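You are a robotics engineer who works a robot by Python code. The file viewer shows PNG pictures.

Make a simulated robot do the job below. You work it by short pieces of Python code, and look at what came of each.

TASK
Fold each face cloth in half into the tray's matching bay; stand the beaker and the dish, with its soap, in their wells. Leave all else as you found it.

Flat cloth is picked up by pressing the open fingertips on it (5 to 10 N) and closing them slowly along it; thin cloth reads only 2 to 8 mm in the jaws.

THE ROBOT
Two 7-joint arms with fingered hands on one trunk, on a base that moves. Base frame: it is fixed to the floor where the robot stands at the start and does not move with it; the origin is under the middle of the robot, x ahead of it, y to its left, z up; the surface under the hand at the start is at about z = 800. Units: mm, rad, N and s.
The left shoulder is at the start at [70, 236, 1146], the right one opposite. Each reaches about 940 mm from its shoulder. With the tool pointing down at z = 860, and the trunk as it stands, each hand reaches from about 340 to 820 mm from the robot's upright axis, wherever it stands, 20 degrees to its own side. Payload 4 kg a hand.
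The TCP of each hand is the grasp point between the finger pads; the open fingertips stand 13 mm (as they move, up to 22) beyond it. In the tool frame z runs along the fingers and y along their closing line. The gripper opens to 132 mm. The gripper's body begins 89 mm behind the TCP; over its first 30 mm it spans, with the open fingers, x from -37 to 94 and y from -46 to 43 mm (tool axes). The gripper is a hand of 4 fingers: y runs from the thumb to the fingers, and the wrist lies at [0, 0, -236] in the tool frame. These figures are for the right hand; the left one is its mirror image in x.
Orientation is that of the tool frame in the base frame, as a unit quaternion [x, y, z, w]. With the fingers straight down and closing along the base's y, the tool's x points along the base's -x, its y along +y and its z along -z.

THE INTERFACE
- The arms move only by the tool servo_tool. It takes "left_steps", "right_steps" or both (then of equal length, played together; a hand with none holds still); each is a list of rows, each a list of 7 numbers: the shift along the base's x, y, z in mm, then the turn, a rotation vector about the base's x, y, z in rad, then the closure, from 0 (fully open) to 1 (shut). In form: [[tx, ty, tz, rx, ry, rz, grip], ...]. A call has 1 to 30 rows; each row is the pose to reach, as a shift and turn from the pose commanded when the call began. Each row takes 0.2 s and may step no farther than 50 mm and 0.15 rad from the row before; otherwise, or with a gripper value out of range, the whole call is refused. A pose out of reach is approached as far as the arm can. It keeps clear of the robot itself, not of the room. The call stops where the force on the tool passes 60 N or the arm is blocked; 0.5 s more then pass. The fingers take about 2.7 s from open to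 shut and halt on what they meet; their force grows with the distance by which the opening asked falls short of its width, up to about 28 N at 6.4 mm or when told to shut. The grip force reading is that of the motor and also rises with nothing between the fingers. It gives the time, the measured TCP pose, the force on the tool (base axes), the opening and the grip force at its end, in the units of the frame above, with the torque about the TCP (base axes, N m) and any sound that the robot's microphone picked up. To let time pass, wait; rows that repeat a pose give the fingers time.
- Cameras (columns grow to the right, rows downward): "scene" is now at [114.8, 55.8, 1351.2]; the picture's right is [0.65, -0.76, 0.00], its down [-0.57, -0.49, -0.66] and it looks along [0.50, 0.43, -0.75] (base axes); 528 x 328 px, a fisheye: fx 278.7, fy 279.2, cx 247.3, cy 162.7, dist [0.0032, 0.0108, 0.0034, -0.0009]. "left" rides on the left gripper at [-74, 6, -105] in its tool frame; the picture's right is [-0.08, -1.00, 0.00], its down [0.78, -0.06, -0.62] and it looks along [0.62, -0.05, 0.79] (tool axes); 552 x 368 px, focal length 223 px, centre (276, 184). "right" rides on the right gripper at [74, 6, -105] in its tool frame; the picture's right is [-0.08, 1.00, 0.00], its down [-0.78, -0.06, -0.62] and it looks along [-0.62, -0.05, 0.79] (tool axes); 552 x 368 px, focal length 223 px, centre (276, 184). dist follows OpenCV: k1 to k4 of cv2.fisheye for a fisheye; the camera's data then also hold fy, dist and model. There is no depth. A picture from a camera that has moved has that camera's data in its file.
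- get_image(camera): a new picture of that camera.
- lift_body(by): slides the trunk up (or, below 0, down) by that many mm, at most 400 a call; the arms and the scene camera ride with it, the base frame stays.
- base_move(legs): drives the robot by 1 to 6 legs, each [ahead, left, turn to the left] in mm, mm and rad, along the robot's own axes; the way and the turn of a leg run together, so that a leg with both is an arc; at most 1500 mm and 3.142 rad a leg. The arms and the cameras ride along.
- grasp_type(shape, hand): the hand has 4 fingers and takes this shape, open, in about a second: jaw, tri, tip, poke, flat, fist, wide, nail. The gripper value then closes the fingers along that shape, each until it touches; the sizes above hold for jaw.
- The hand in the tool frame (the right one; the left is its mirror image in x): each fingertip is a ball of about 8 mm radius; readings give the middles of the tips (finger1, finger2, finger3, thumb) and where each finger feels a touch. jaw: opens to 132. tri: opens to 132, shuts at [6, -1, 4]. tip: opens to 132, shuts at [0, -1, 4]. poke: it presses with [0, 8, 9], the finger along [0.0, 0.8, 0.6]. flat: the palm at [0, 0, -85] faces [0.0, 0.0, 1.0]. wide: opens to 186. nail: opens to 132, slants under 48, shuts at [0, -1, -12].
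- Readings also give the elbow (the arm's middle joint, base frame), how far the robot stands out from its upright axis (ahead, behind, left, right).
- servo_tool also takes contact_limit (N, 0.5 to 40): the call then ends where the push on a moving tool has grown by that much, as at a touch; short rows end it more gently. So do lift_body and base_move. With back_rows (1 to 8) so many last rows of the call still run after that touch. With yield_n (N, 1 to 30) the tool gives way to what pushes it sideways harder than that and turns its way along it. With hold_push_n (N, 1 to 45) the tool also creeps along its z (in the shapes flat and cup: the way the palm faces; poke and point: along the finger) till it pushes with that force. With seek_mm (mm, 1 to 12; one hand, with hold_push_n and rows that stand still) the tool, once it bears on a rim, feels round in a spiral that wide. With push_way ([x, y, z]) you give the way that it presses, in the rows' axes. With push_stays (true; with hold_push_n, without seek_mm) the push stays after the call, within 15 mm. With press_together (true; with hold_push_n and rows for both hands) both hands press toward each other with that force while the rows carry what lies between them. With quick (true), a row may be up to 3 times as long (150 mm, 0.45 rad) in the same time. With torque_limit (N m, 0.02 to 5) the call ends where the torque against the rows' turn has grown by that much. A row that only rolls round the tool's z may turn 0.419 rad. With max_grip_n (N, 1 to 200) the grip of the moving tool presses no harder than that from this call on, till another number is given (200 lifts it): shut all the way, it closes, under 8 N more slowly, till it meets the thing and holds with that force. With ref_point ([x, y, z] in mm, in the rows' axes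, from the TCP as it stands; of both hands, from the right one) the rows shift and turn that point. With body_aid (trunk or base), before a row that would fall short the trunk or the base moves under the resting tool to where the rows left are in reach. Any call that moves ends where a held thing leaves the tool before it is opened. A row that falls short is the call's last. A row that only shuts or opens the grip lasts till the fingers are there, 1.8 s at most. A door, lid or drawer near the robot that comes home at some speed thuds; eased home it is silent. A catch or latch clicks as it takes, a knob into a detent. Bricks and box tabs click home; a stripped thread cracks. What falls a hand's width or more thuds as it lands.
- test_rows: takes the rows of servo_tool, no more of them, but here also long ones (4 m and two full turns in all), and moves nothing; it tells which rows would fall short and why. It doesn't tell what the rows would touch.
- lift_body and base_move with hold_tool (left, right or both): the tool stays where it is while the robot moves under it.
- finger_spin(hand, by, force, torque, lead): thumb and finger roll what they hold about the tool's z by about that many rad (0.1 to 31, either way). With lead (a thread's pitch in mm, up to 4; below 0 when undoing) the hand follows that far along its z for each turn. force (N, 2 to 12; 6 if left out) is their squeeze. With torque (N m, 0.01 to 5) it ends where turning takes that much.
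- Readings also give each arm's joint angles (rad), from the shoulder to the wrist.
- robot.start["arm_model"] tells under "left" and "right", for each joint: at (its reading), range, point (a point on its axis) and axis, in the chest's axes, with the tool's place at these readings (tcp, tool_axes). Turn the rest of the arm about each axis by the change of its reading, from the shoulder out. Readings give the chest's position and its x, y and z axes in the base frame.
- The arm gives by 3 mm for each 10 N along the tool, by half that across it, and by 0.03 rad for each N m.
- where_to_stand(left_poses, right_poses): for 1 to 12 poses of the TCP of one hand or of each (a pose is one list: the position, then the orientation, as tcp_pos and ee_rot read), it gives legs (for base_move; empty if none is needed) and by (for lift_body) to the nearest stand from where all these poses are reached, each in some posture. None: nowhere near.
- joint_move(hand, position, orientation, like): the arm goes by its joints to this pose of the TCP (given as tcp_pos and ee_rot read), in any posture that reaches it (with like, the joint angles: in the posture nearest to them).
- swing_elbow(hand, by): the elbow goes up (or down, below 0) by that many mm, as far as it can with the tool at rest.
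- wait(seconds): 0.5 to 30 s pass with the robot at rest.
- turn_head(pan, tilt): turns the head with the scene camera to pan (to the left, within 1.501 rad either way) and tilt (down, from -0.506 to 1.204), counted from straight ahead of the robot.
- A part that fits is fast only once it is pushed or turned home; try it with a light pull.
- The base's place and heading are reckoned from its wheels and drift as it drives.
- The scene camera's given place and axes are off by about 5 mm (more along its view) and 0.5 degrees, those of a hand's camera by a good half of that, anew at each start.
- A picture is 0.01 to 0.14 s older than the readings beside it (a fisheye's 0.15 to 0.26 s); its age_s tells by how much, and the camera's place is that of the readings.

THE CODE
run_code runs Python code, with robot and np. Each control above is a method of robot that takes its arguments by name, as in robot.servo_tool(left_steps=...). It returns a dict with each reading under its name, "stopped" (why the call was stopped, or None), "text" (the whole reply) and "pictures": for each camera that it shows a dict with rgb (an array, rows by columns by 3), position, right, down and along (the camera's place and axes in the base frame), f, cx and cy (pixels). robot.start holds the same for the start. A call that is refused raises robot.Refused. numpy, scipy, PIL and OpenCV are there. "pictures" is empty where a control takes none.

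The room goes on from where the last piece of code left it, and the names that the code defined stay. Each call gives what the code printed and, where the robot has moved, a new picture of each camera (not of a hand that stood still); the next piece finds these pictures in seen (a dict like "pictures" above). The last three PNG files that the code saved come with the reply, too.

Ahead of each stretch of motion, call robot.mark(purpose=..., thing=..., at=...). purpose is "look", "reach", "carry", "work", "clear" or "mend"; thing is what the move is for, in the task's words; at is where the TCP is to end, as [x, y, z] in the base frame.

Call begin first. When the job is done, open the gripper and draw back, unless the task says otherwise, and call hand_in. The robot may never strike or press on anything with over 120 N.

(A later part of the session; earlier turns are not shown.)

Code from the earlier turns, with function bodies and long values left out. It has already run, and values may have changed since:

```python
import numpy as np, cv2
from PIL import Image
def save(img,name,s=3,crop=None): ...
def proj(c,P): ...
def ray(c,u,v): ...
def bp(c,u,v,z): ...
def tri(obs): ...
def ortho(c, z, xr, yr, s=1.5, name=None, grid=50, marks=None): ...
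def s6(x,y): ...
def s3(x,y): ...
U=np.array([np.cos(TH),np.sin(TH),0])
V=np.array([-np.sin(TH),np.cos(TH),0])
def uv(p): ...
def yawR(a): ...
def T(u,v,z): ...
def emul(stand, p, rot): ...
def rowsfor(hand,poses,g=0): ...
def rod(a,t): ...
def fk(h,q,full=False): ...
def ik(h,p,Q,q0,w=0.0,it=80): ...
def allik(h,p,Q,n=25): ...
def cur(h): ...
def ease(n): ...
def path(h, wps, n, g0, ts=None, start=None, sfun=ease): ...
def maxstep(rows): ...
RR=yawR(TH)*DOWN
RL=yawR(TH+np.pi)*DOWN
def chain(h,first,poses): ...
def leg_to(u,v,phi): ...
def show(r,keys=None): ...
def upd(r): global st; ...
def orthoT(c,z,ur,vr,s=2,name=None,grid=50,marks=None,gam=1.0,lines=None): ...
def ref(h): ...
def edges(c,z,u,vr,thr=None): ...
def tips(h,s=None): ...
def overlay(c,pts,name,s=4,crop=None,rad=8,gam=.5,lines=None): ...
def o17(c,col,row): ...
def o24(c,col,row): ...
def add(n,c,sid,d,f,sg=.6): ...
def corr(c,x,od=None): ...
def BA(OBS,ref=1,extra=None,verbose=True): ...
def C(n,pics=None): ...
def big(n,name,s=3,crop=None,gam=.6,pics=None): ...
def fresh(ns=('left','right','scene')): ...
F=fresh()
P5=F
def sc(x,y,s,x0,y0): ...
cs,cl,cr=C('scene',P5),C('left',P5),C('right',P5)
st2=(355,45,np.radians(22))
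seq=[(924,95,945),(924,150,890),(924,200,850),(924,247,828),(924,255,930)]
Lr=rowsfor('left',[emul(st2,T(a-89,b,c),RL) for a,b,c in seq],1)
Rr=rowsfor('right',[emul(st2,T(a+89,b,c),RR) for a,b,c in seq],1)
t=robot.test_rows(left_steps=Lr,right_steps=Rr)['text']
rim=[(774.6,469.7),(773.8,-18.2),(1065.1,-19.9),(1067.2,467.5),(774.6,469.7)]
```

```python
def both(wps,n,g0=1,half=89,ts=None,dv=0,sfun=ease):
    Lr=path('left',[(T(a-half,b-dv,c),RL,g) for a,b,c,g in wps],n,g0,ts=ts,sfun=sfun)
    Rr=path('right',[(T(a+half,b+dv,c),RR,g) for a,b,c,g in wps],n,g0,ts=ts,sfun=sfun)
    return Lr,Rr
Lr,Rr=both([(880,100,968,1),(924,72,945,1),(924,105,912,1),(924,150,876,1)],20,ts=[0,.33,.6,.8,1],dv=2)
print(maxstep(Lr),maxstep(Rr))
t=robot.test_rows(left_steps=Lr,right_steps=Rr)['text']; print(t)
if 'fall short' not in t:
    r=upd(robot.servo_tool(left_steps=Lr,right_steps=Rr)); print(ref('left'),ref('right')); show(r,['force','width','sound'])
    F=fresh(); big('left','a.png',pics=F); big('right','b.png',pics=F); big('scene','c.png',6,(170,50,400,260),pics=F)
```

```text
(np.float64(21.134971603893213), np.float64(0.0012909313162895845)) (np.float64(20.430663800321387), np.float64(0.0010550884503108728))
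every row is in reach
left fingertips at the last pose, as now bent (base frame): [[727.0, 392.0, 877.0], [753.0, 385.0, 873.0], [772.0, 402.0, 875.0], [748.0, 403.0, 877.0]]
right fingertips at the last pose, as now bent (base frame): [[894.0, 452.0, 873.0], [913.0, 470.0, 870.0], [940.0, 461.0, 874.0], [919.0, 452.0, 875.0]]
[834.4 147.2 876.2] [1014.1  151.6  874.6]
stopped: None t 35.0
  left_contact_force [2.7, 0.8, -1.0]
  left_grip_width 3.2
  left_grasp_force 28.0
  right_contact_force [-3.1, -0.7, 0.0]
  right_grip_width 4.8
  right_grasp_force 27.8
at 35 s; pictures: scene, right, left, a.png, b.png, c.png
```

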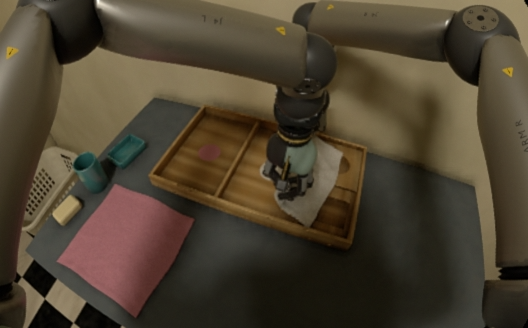

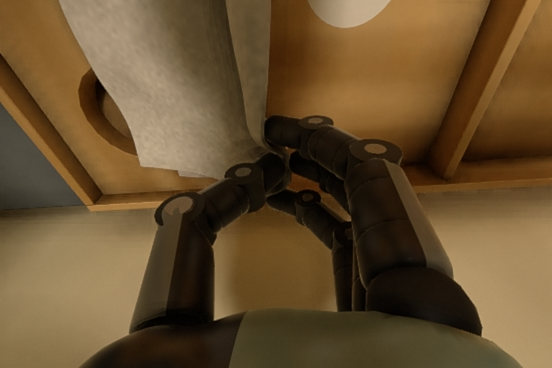

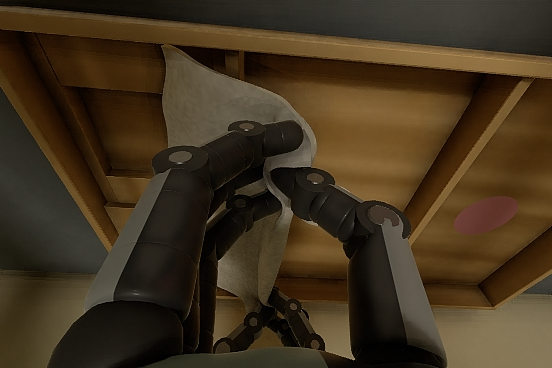

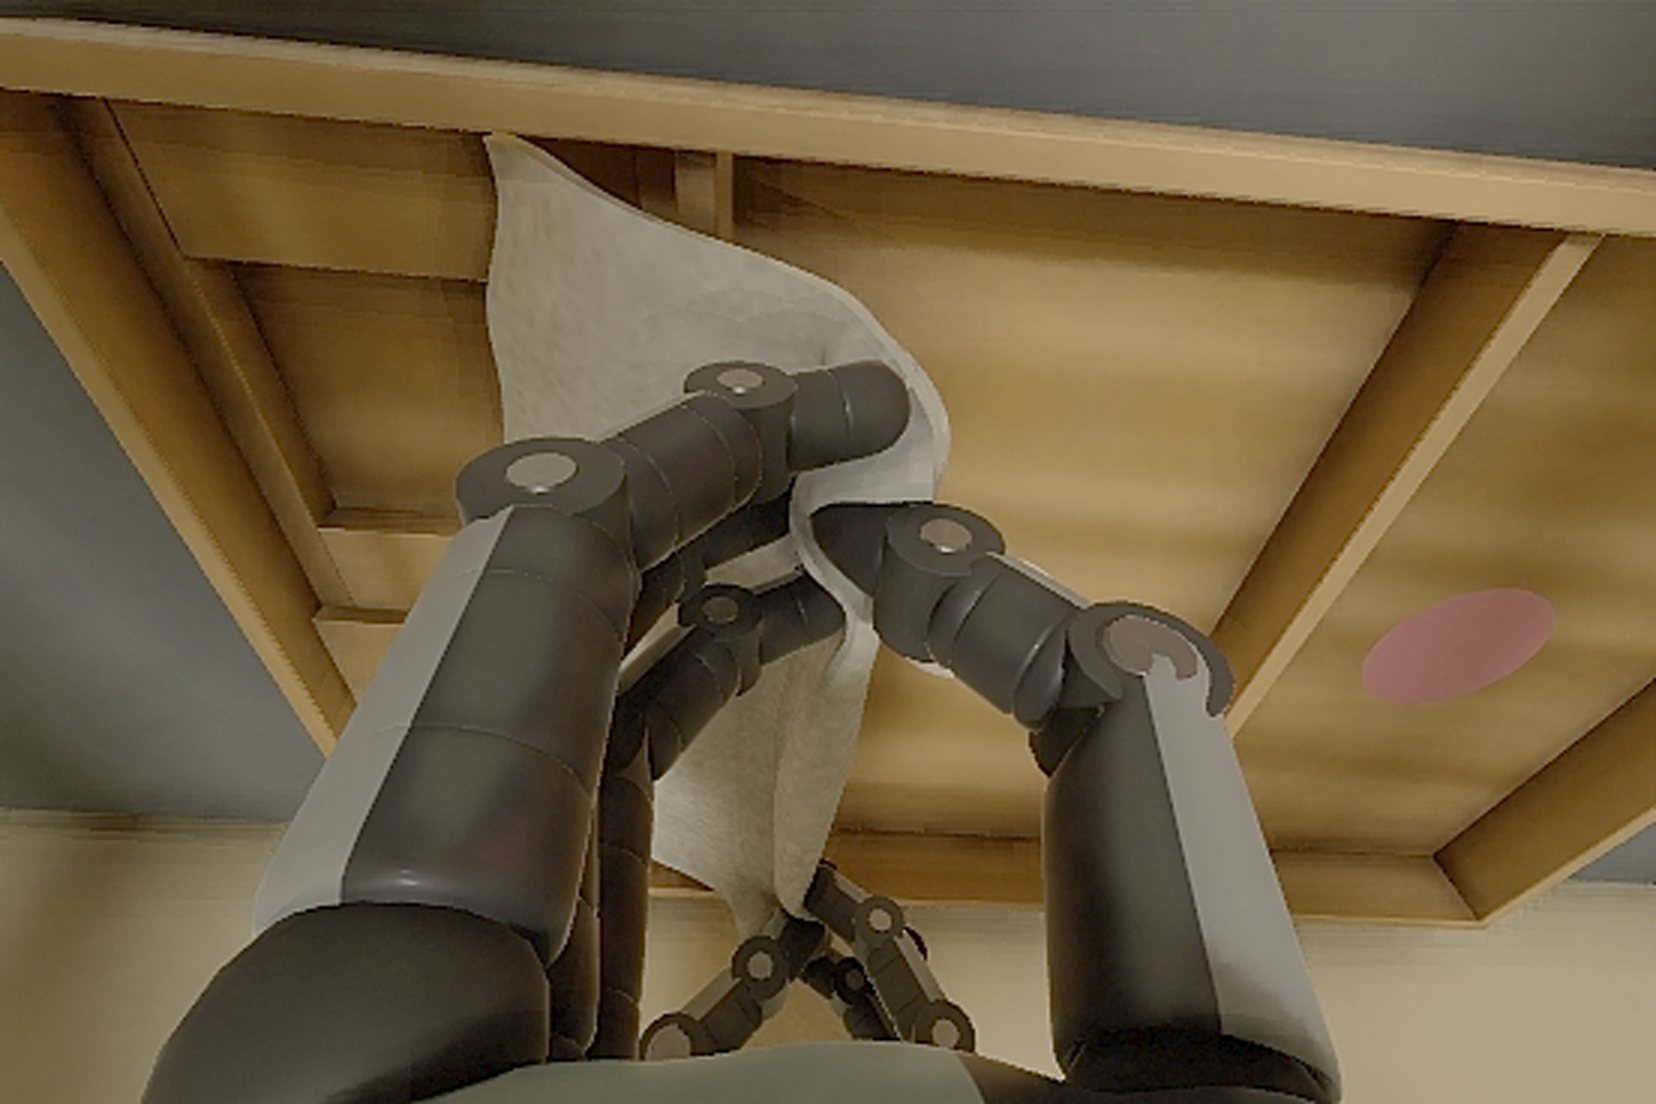

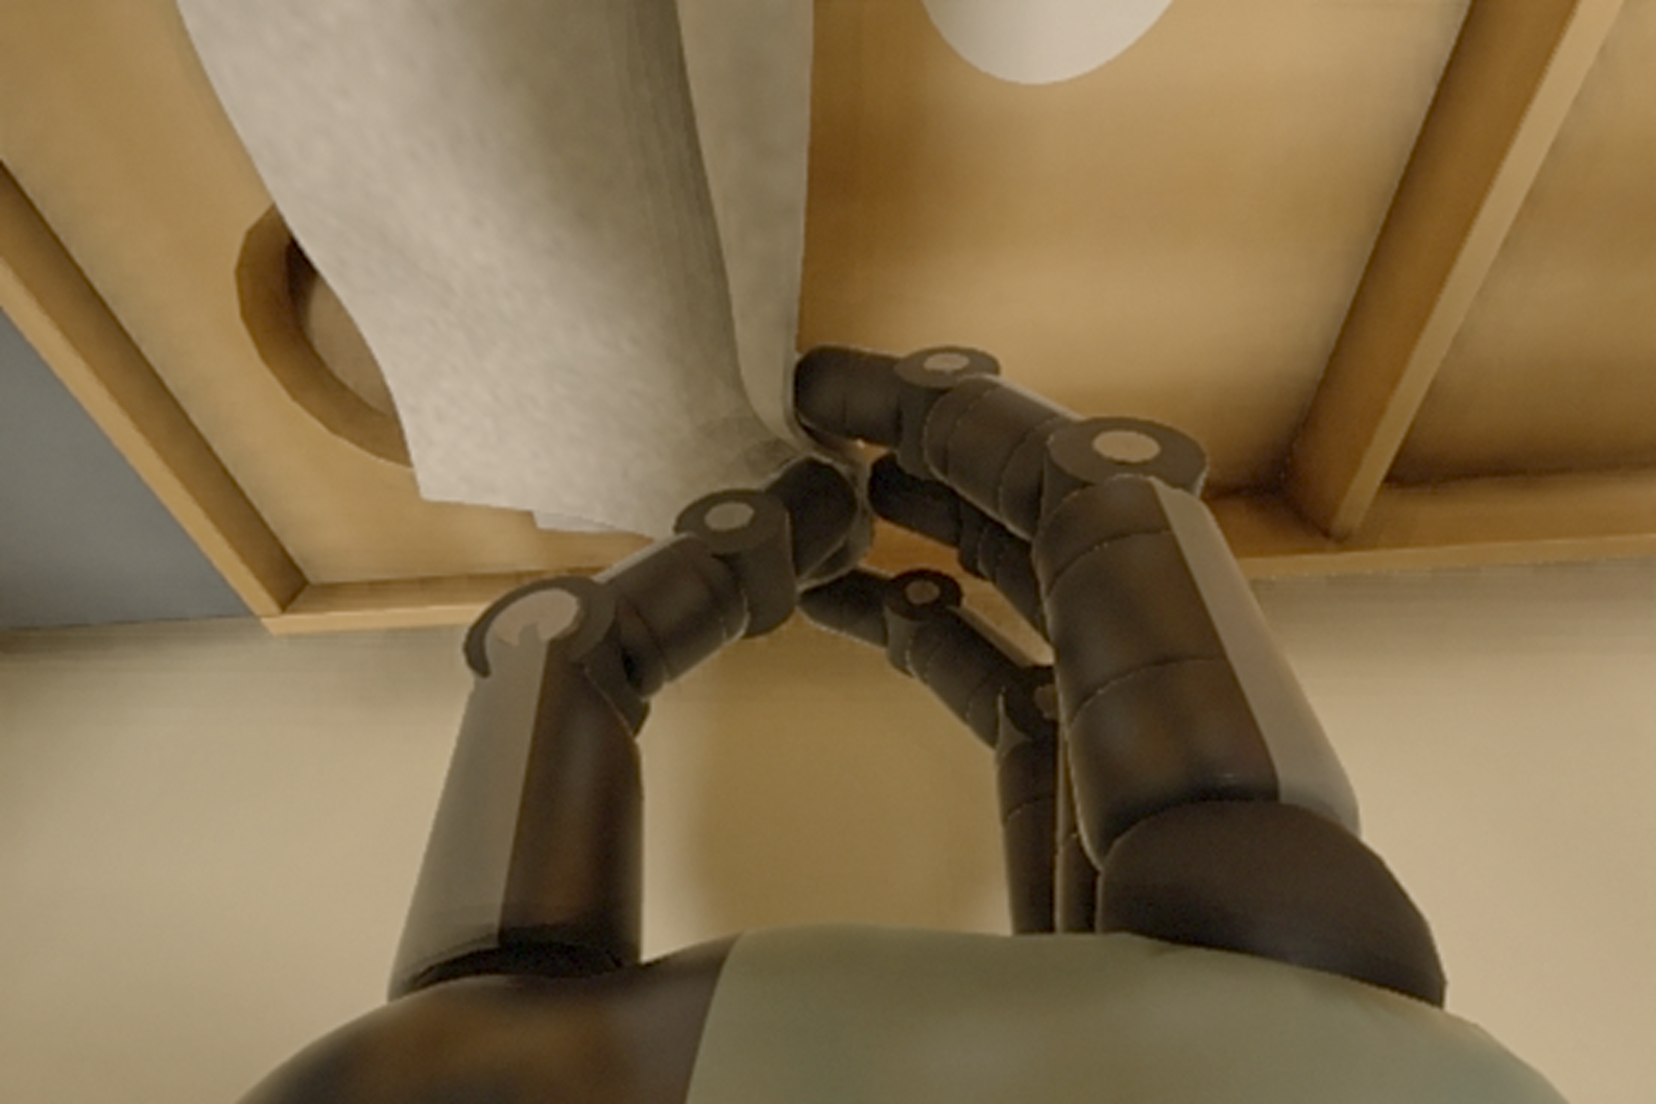

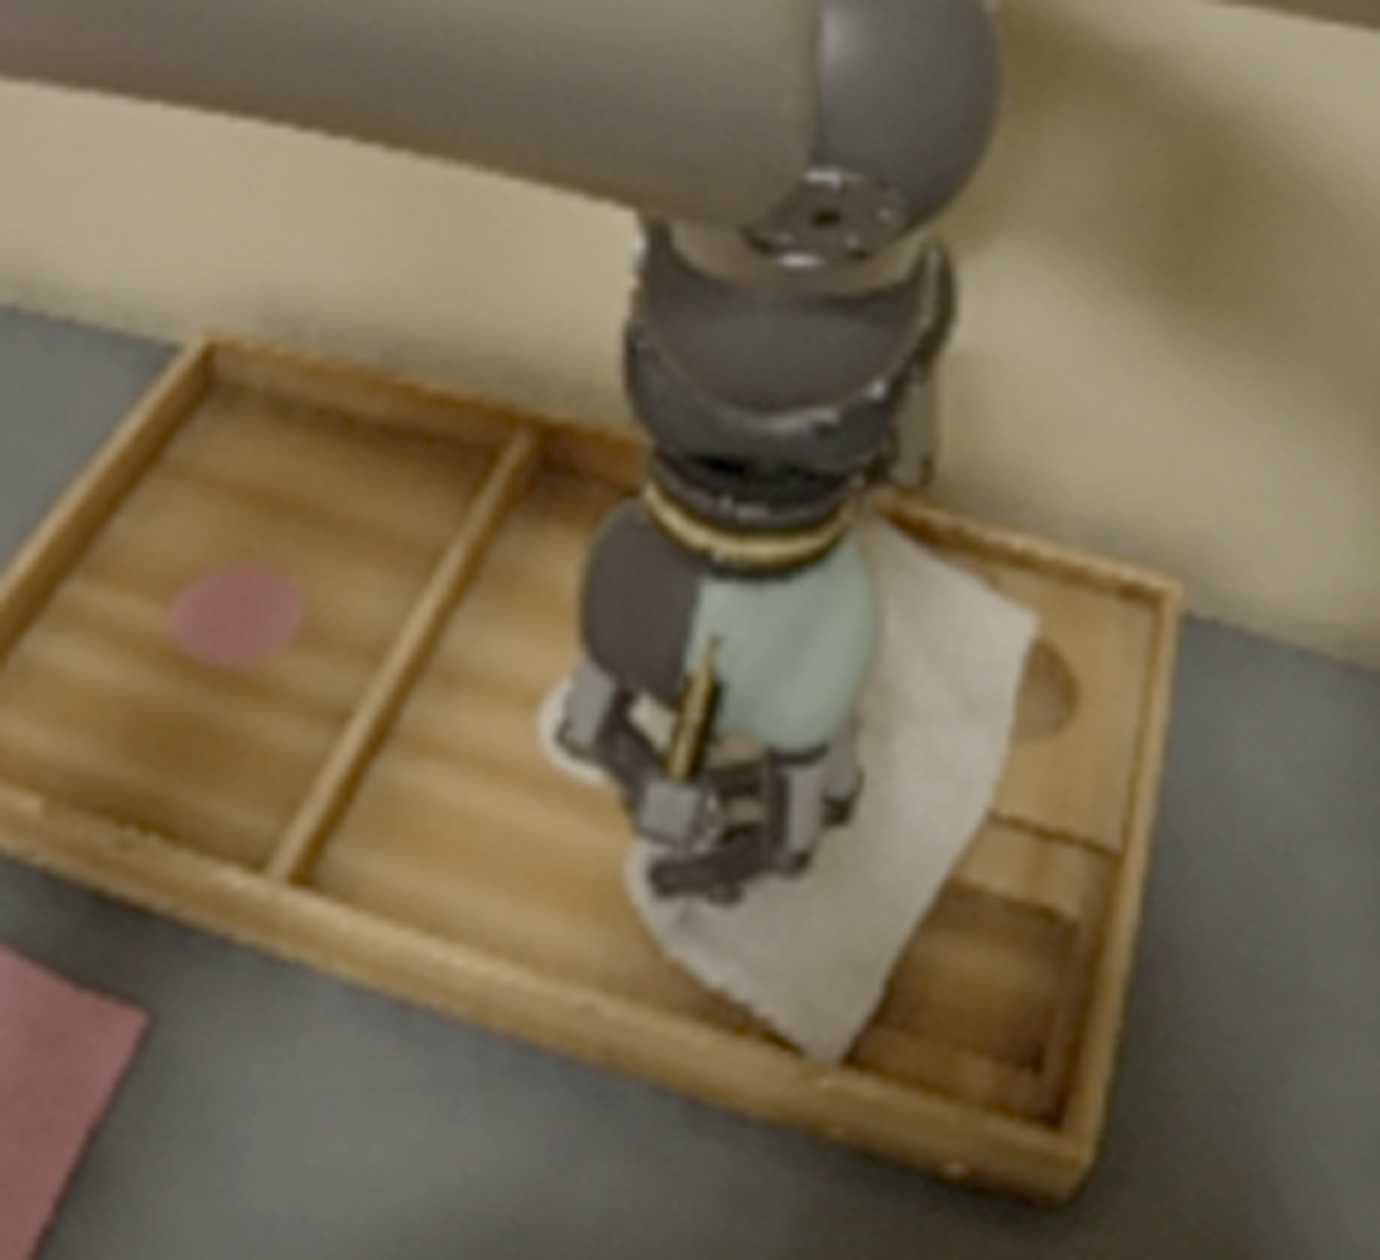

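```python
P7=F
ims=[orthoT(C(n,P7),834,(760,1090),(20,320),2.1,gam=.6) for n in ('left','right','scene')]
Image.fromarray(np.hstack(ims)).save('o.png')
cs,cl,cr=C('scene',P7),C('left',P7),C('right',P7)
for nm,obs in [('near R',[(cl,*s3(486,135)),(cs,*sc(830,1065,6,170,50))]),('far R',[(cr,*s3(422,498)),(cs,*sc(1040,615,6,170,50))])]:
    p,e=tri(obs); print(nm,uv(p),e)
print([uv(bp(cr,*s3(538,528),z)) for z in (826,835)])
```

```text
near R [781.   79.3 839.5] [array([-1.5,  1.6]), array([-0.5,  0.3])]
far R [1030.9   40.4  832.4] [array([ 0.2, -0.3]), array([ 0.1, -0.1])]
[array([1047.9,   64.1,  826. ]), array([1041.7,   69.5,  835. ])]
at 35 s; pictures: o.png
```

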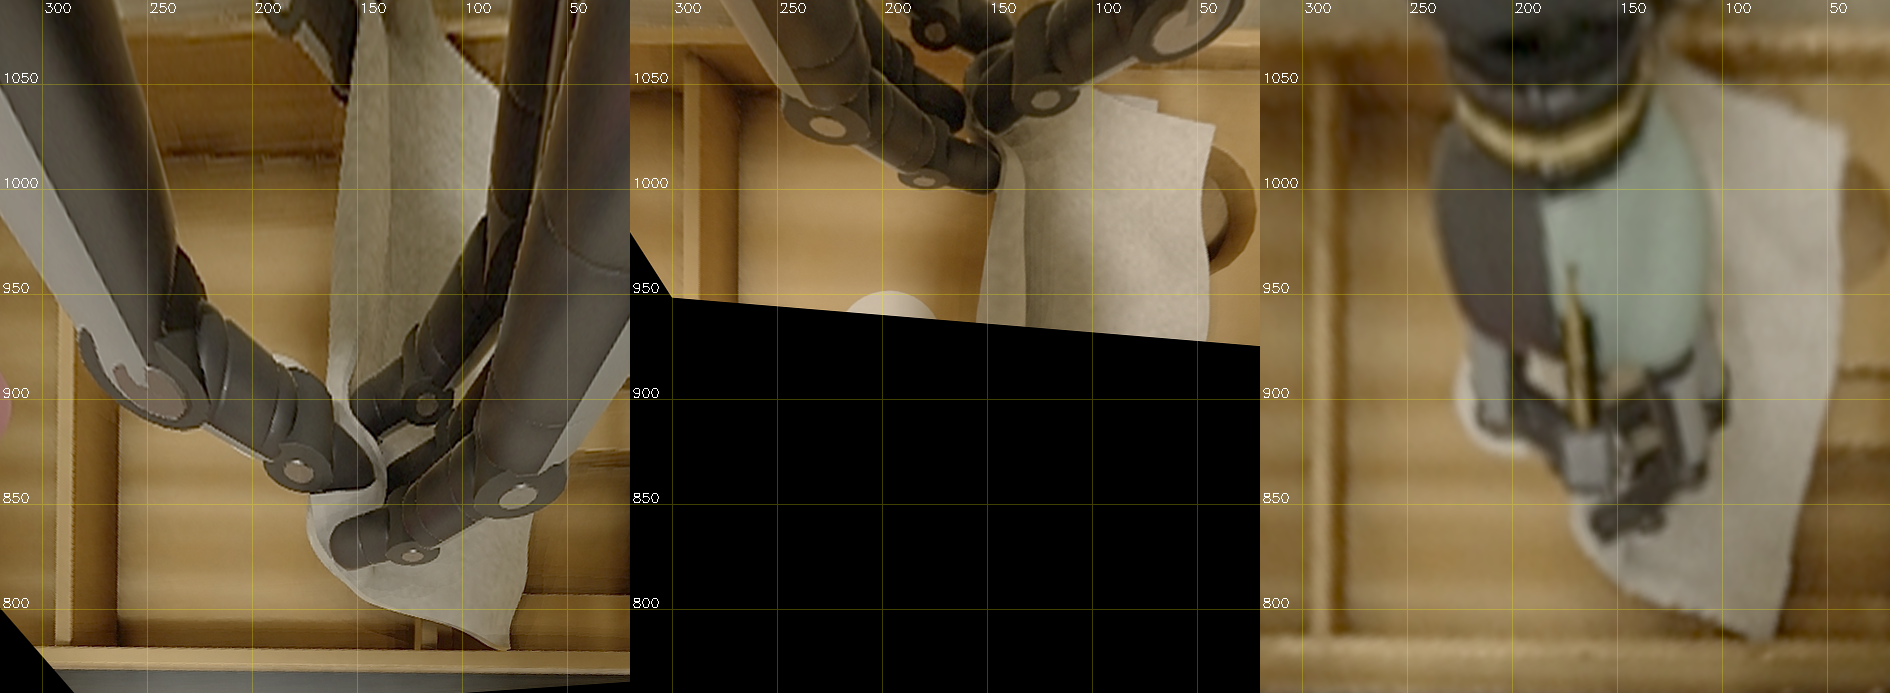

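```python
def both2(wps,n,g0=1,ts=None,sfun=ease):
    # wps: (u,v,z,half,line angle deg,hand yaw deg,grip)
    L=[];Rr=[]
    for a,b,c,hf,an,yw,g in wps:
        d=hf*(np.cos(np.radians(an))*U+np.sin(np.radians(an))*V); Q=yawR(np.radians(yw))
        L.append((T(a,b,c)-d,Q*RL,g)); Rr.append((T(a,b,c)+d,Q*RR,g))
    return path('left',L,n,g0,ts=ts,sfun=sfun),path('right',Rr,n,g0,ts=ts,sfun=sfun)
Lr,Rr=both2([(926,195,850,88.5,6.5,5,1),(926,243,835,88,8,6.5,1)],12,ts=[0,.5,1])
t=robot.test_rows(left_steps=Lr,right_steps=Rr)['text']; print(t)
if 'fall short' not in t:
    r=upd(robot.servo_tool(left_steps=Lr,right_steps=Rr)); print(ref('left'),ref('right')); show(r,['force','width','sound'])
    F=fresh(); big('left','a.png',pics=F); big('right','b.png',pics=F)
    ims=[orthoT(C(n,F),815,(760,1090),(70,370),2.1,gam=.6) for n in ('left','right','scene')]
    Image.fromarray(np.hstack(ims)).save('o.png')
```

```text
every row is in reach
left fingertips at the last pose, as now bent (base frame): [[706.0, 472.0, 836.0], [734.0, 466.0, 831.0], [750.0, 486.0, 833.0], [726.0, 483.0, 835.0]]
right fingertips at the last pose, as now bent (base frame): [[863.0, 547.0, 834.0], [878.0, 568.0, 831.0], [906.0, 562.0, 835.0], [886.0, 550.0, 836.0]]
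[839.8 232.3 835.9] [1012.3  256.   835.3]
stopped: None t 38.4
  left_contact_force [2.3, -0.1, 0.6]
  left_grip_width 2.8
  left_grasp_force 27.9
  right_contact_force [-1.5, 0.3, -0.2]
  right_grip_width 4.2
  right_grasp_force 28.0
at 38 s; pictures: scene, right, left, a.png, b.png, o.png
```

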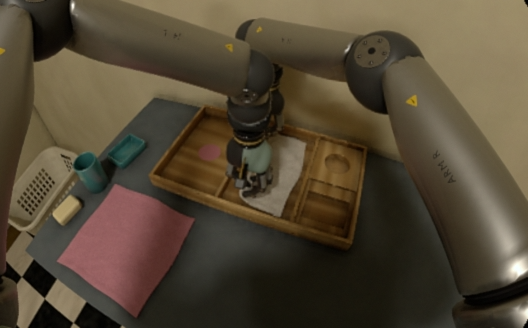

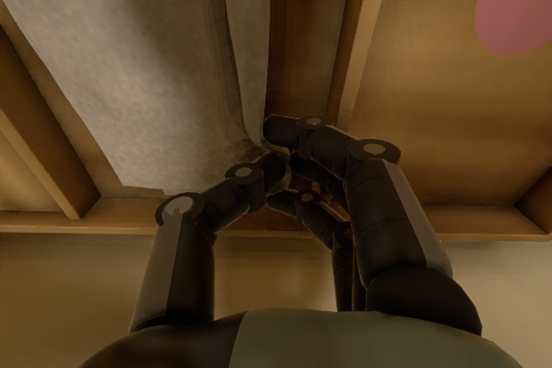

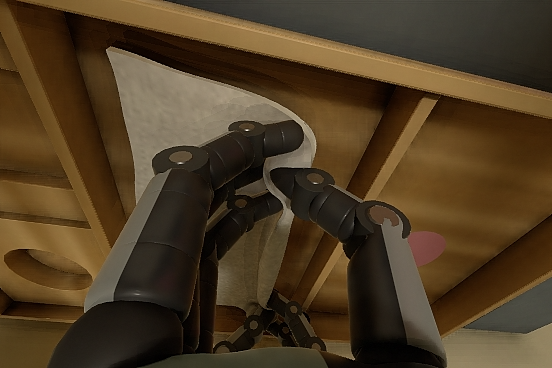

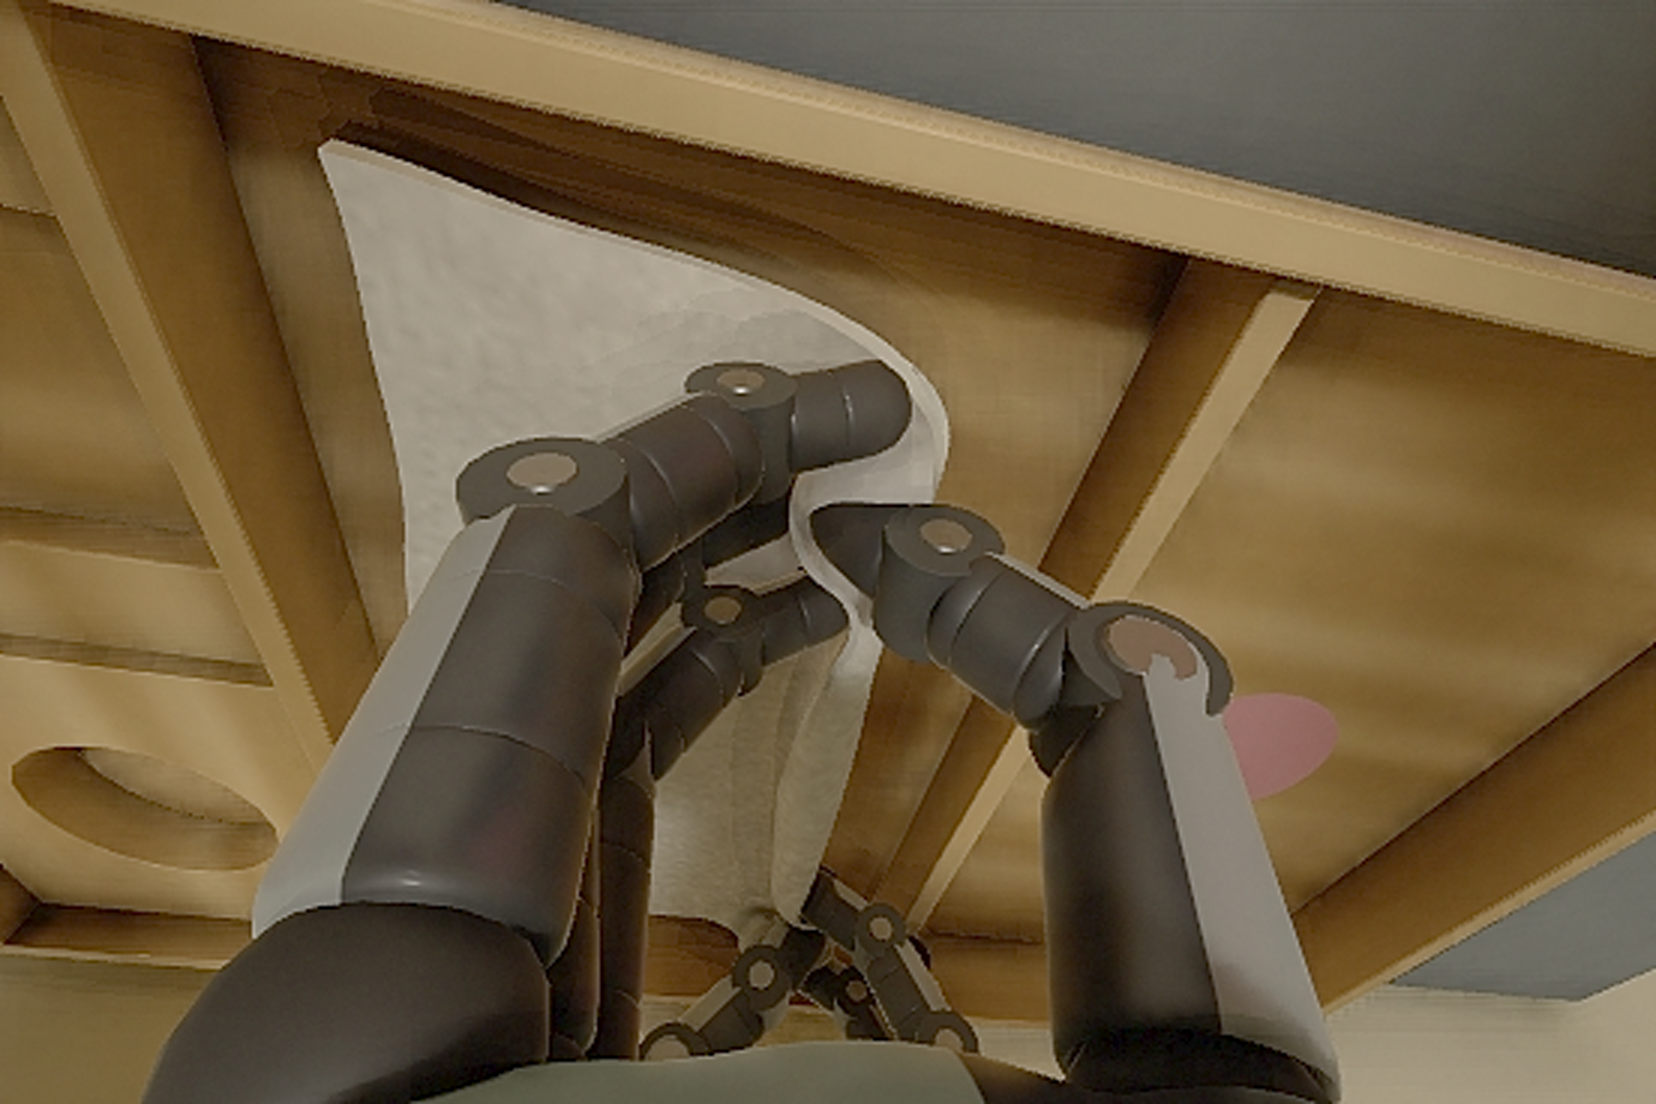

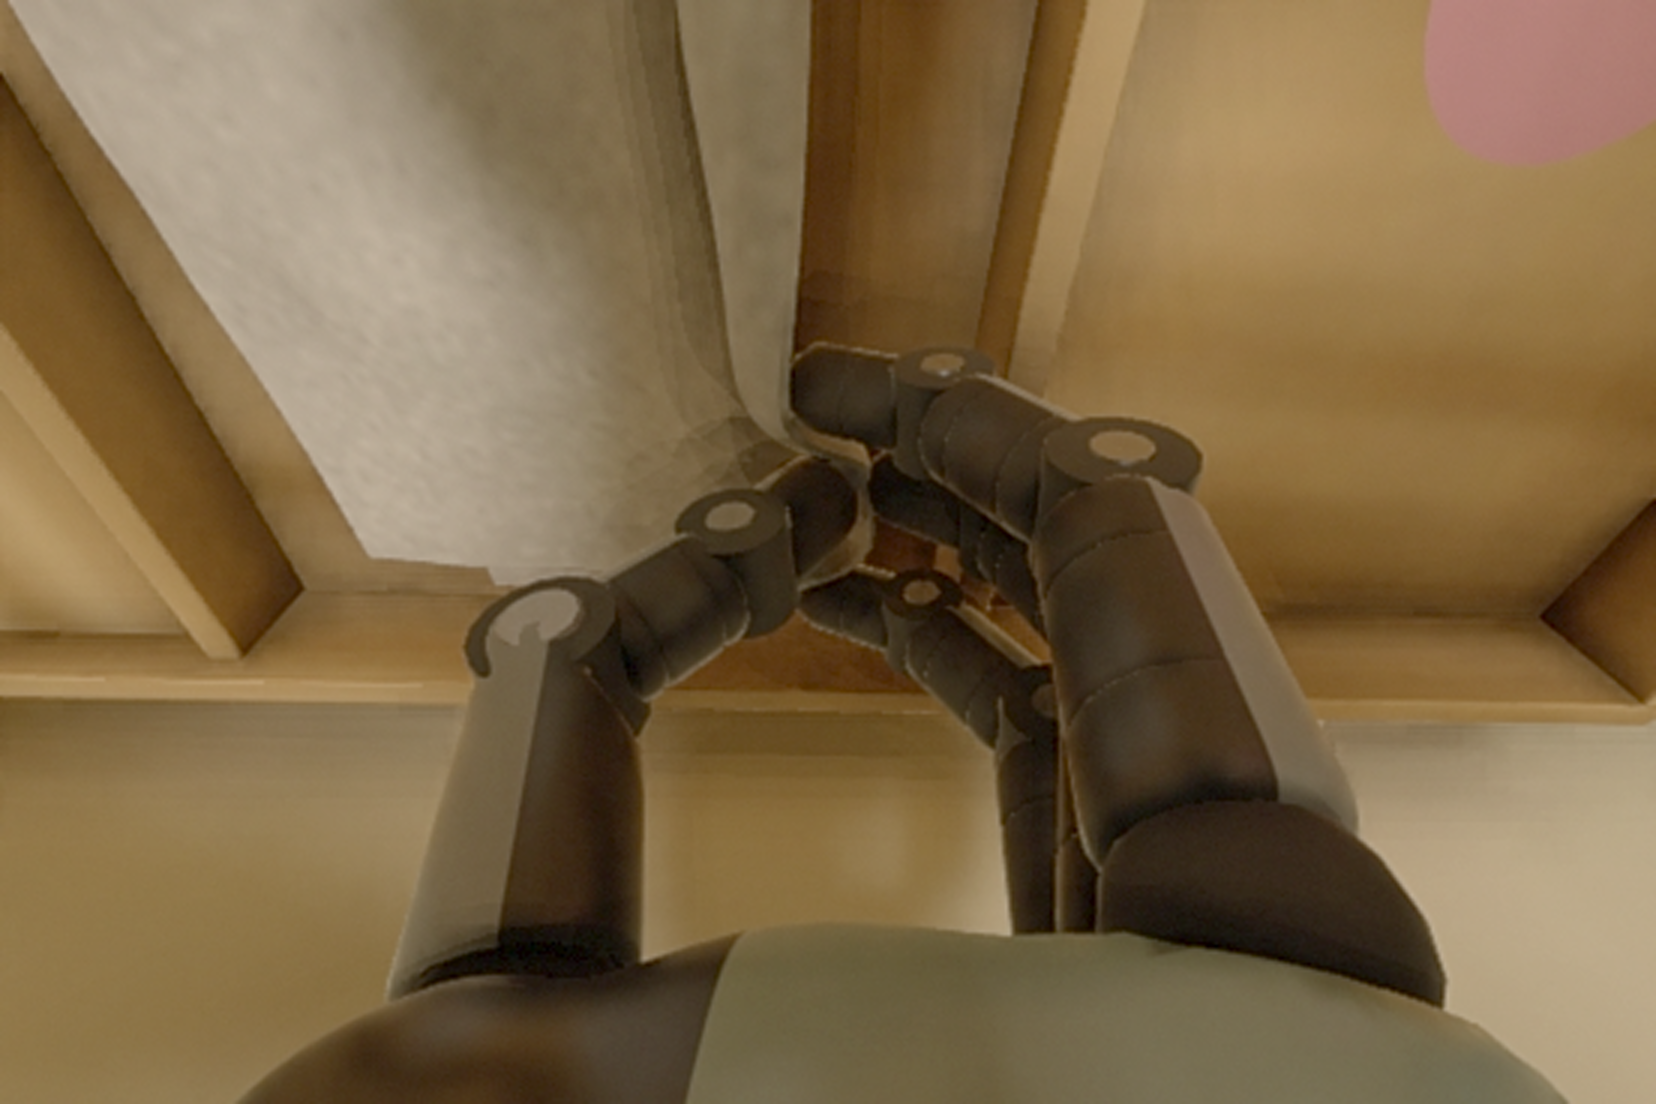

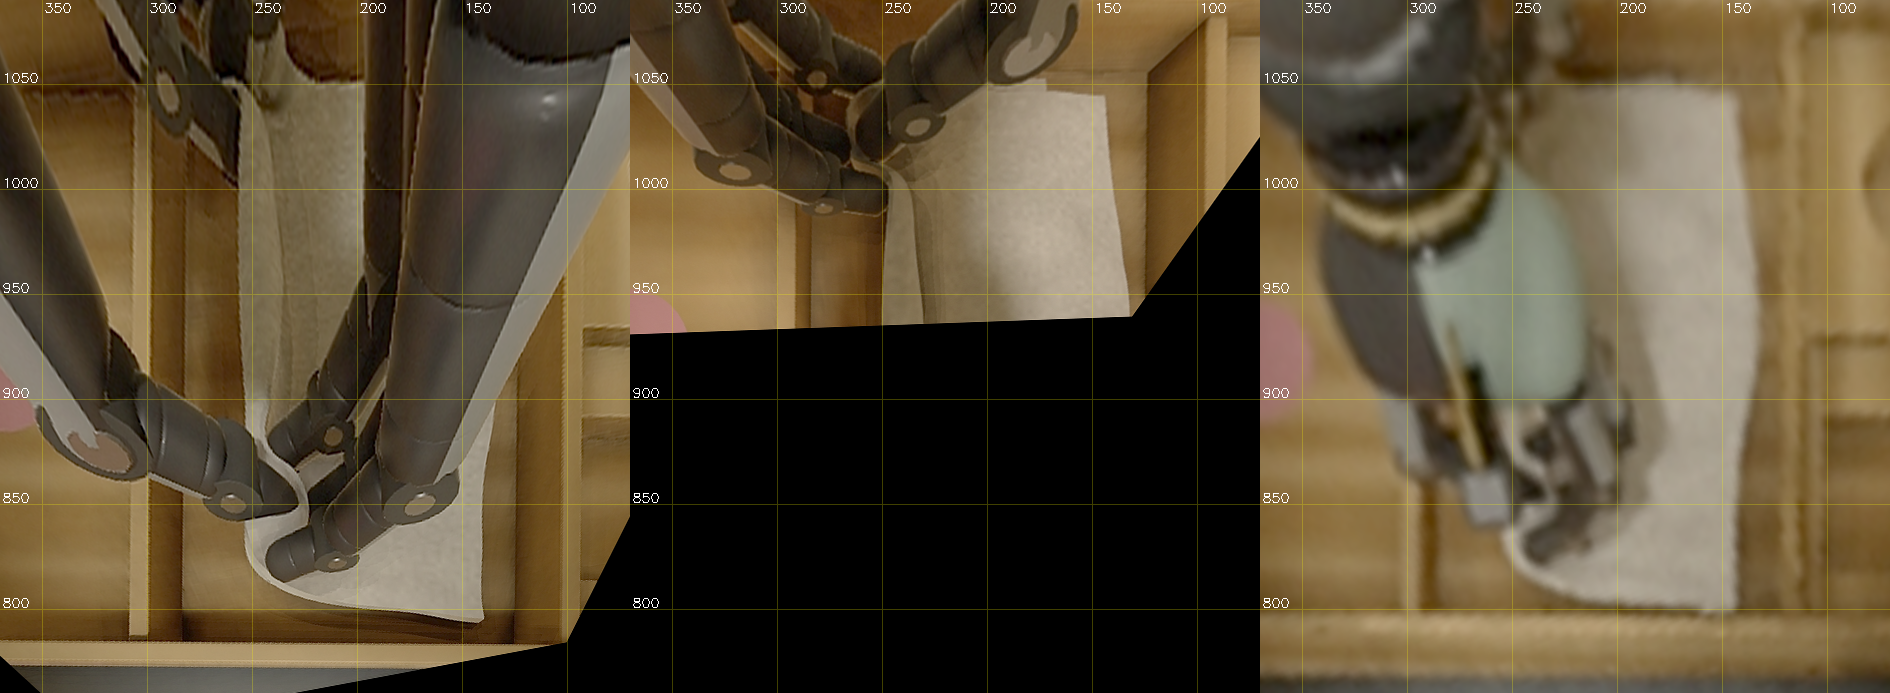

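```python
P8=F
def avg(n,k=6):
    ps=[robot.get_image(camera=n)['pictures'][n] for _ in range(k)]
    return {**ps[-1],'rgb':np.mean([p['rgb'] for p in ps],0)}
A={n:avg(n) for n in ('left','right','scene')}
def enh(c,name,s,crop,lo=None,hi=None,gam=.6):
    im=c['rgb'][crop[1]:crop[3],crop[0]:crop[2]].astype(np.float32)
    lo=np.percentile(im,1) if lo is None else lo; hi=np.percentile(im,99.8) if hi is None else hi
    im=(255*np.clip((im-lo)/(hi-lo),0,1)**gam).astype(np.uint8); save(im,name,s)
enh(A['left'],'a.png',7,(80,15,330,185),gam=.7)
enh(A['scene'],'b.png',10,(215,125,325,230),gam=1)
enh(A['right'],'c.png',6,(0,0,300,220),gam=1)
cs,cl,cr=C('scene',A),C('left',A),C('right',A)
print(uv(cs['position']),uv(cl['position']),uv(cr['position']))
```

```text
[ 491.5   96.5 1345.8] [766.8 217.3 937.6] [937.6 252.1 943.8]
at 38 s; pictures: a.png, b.png, c.png
```

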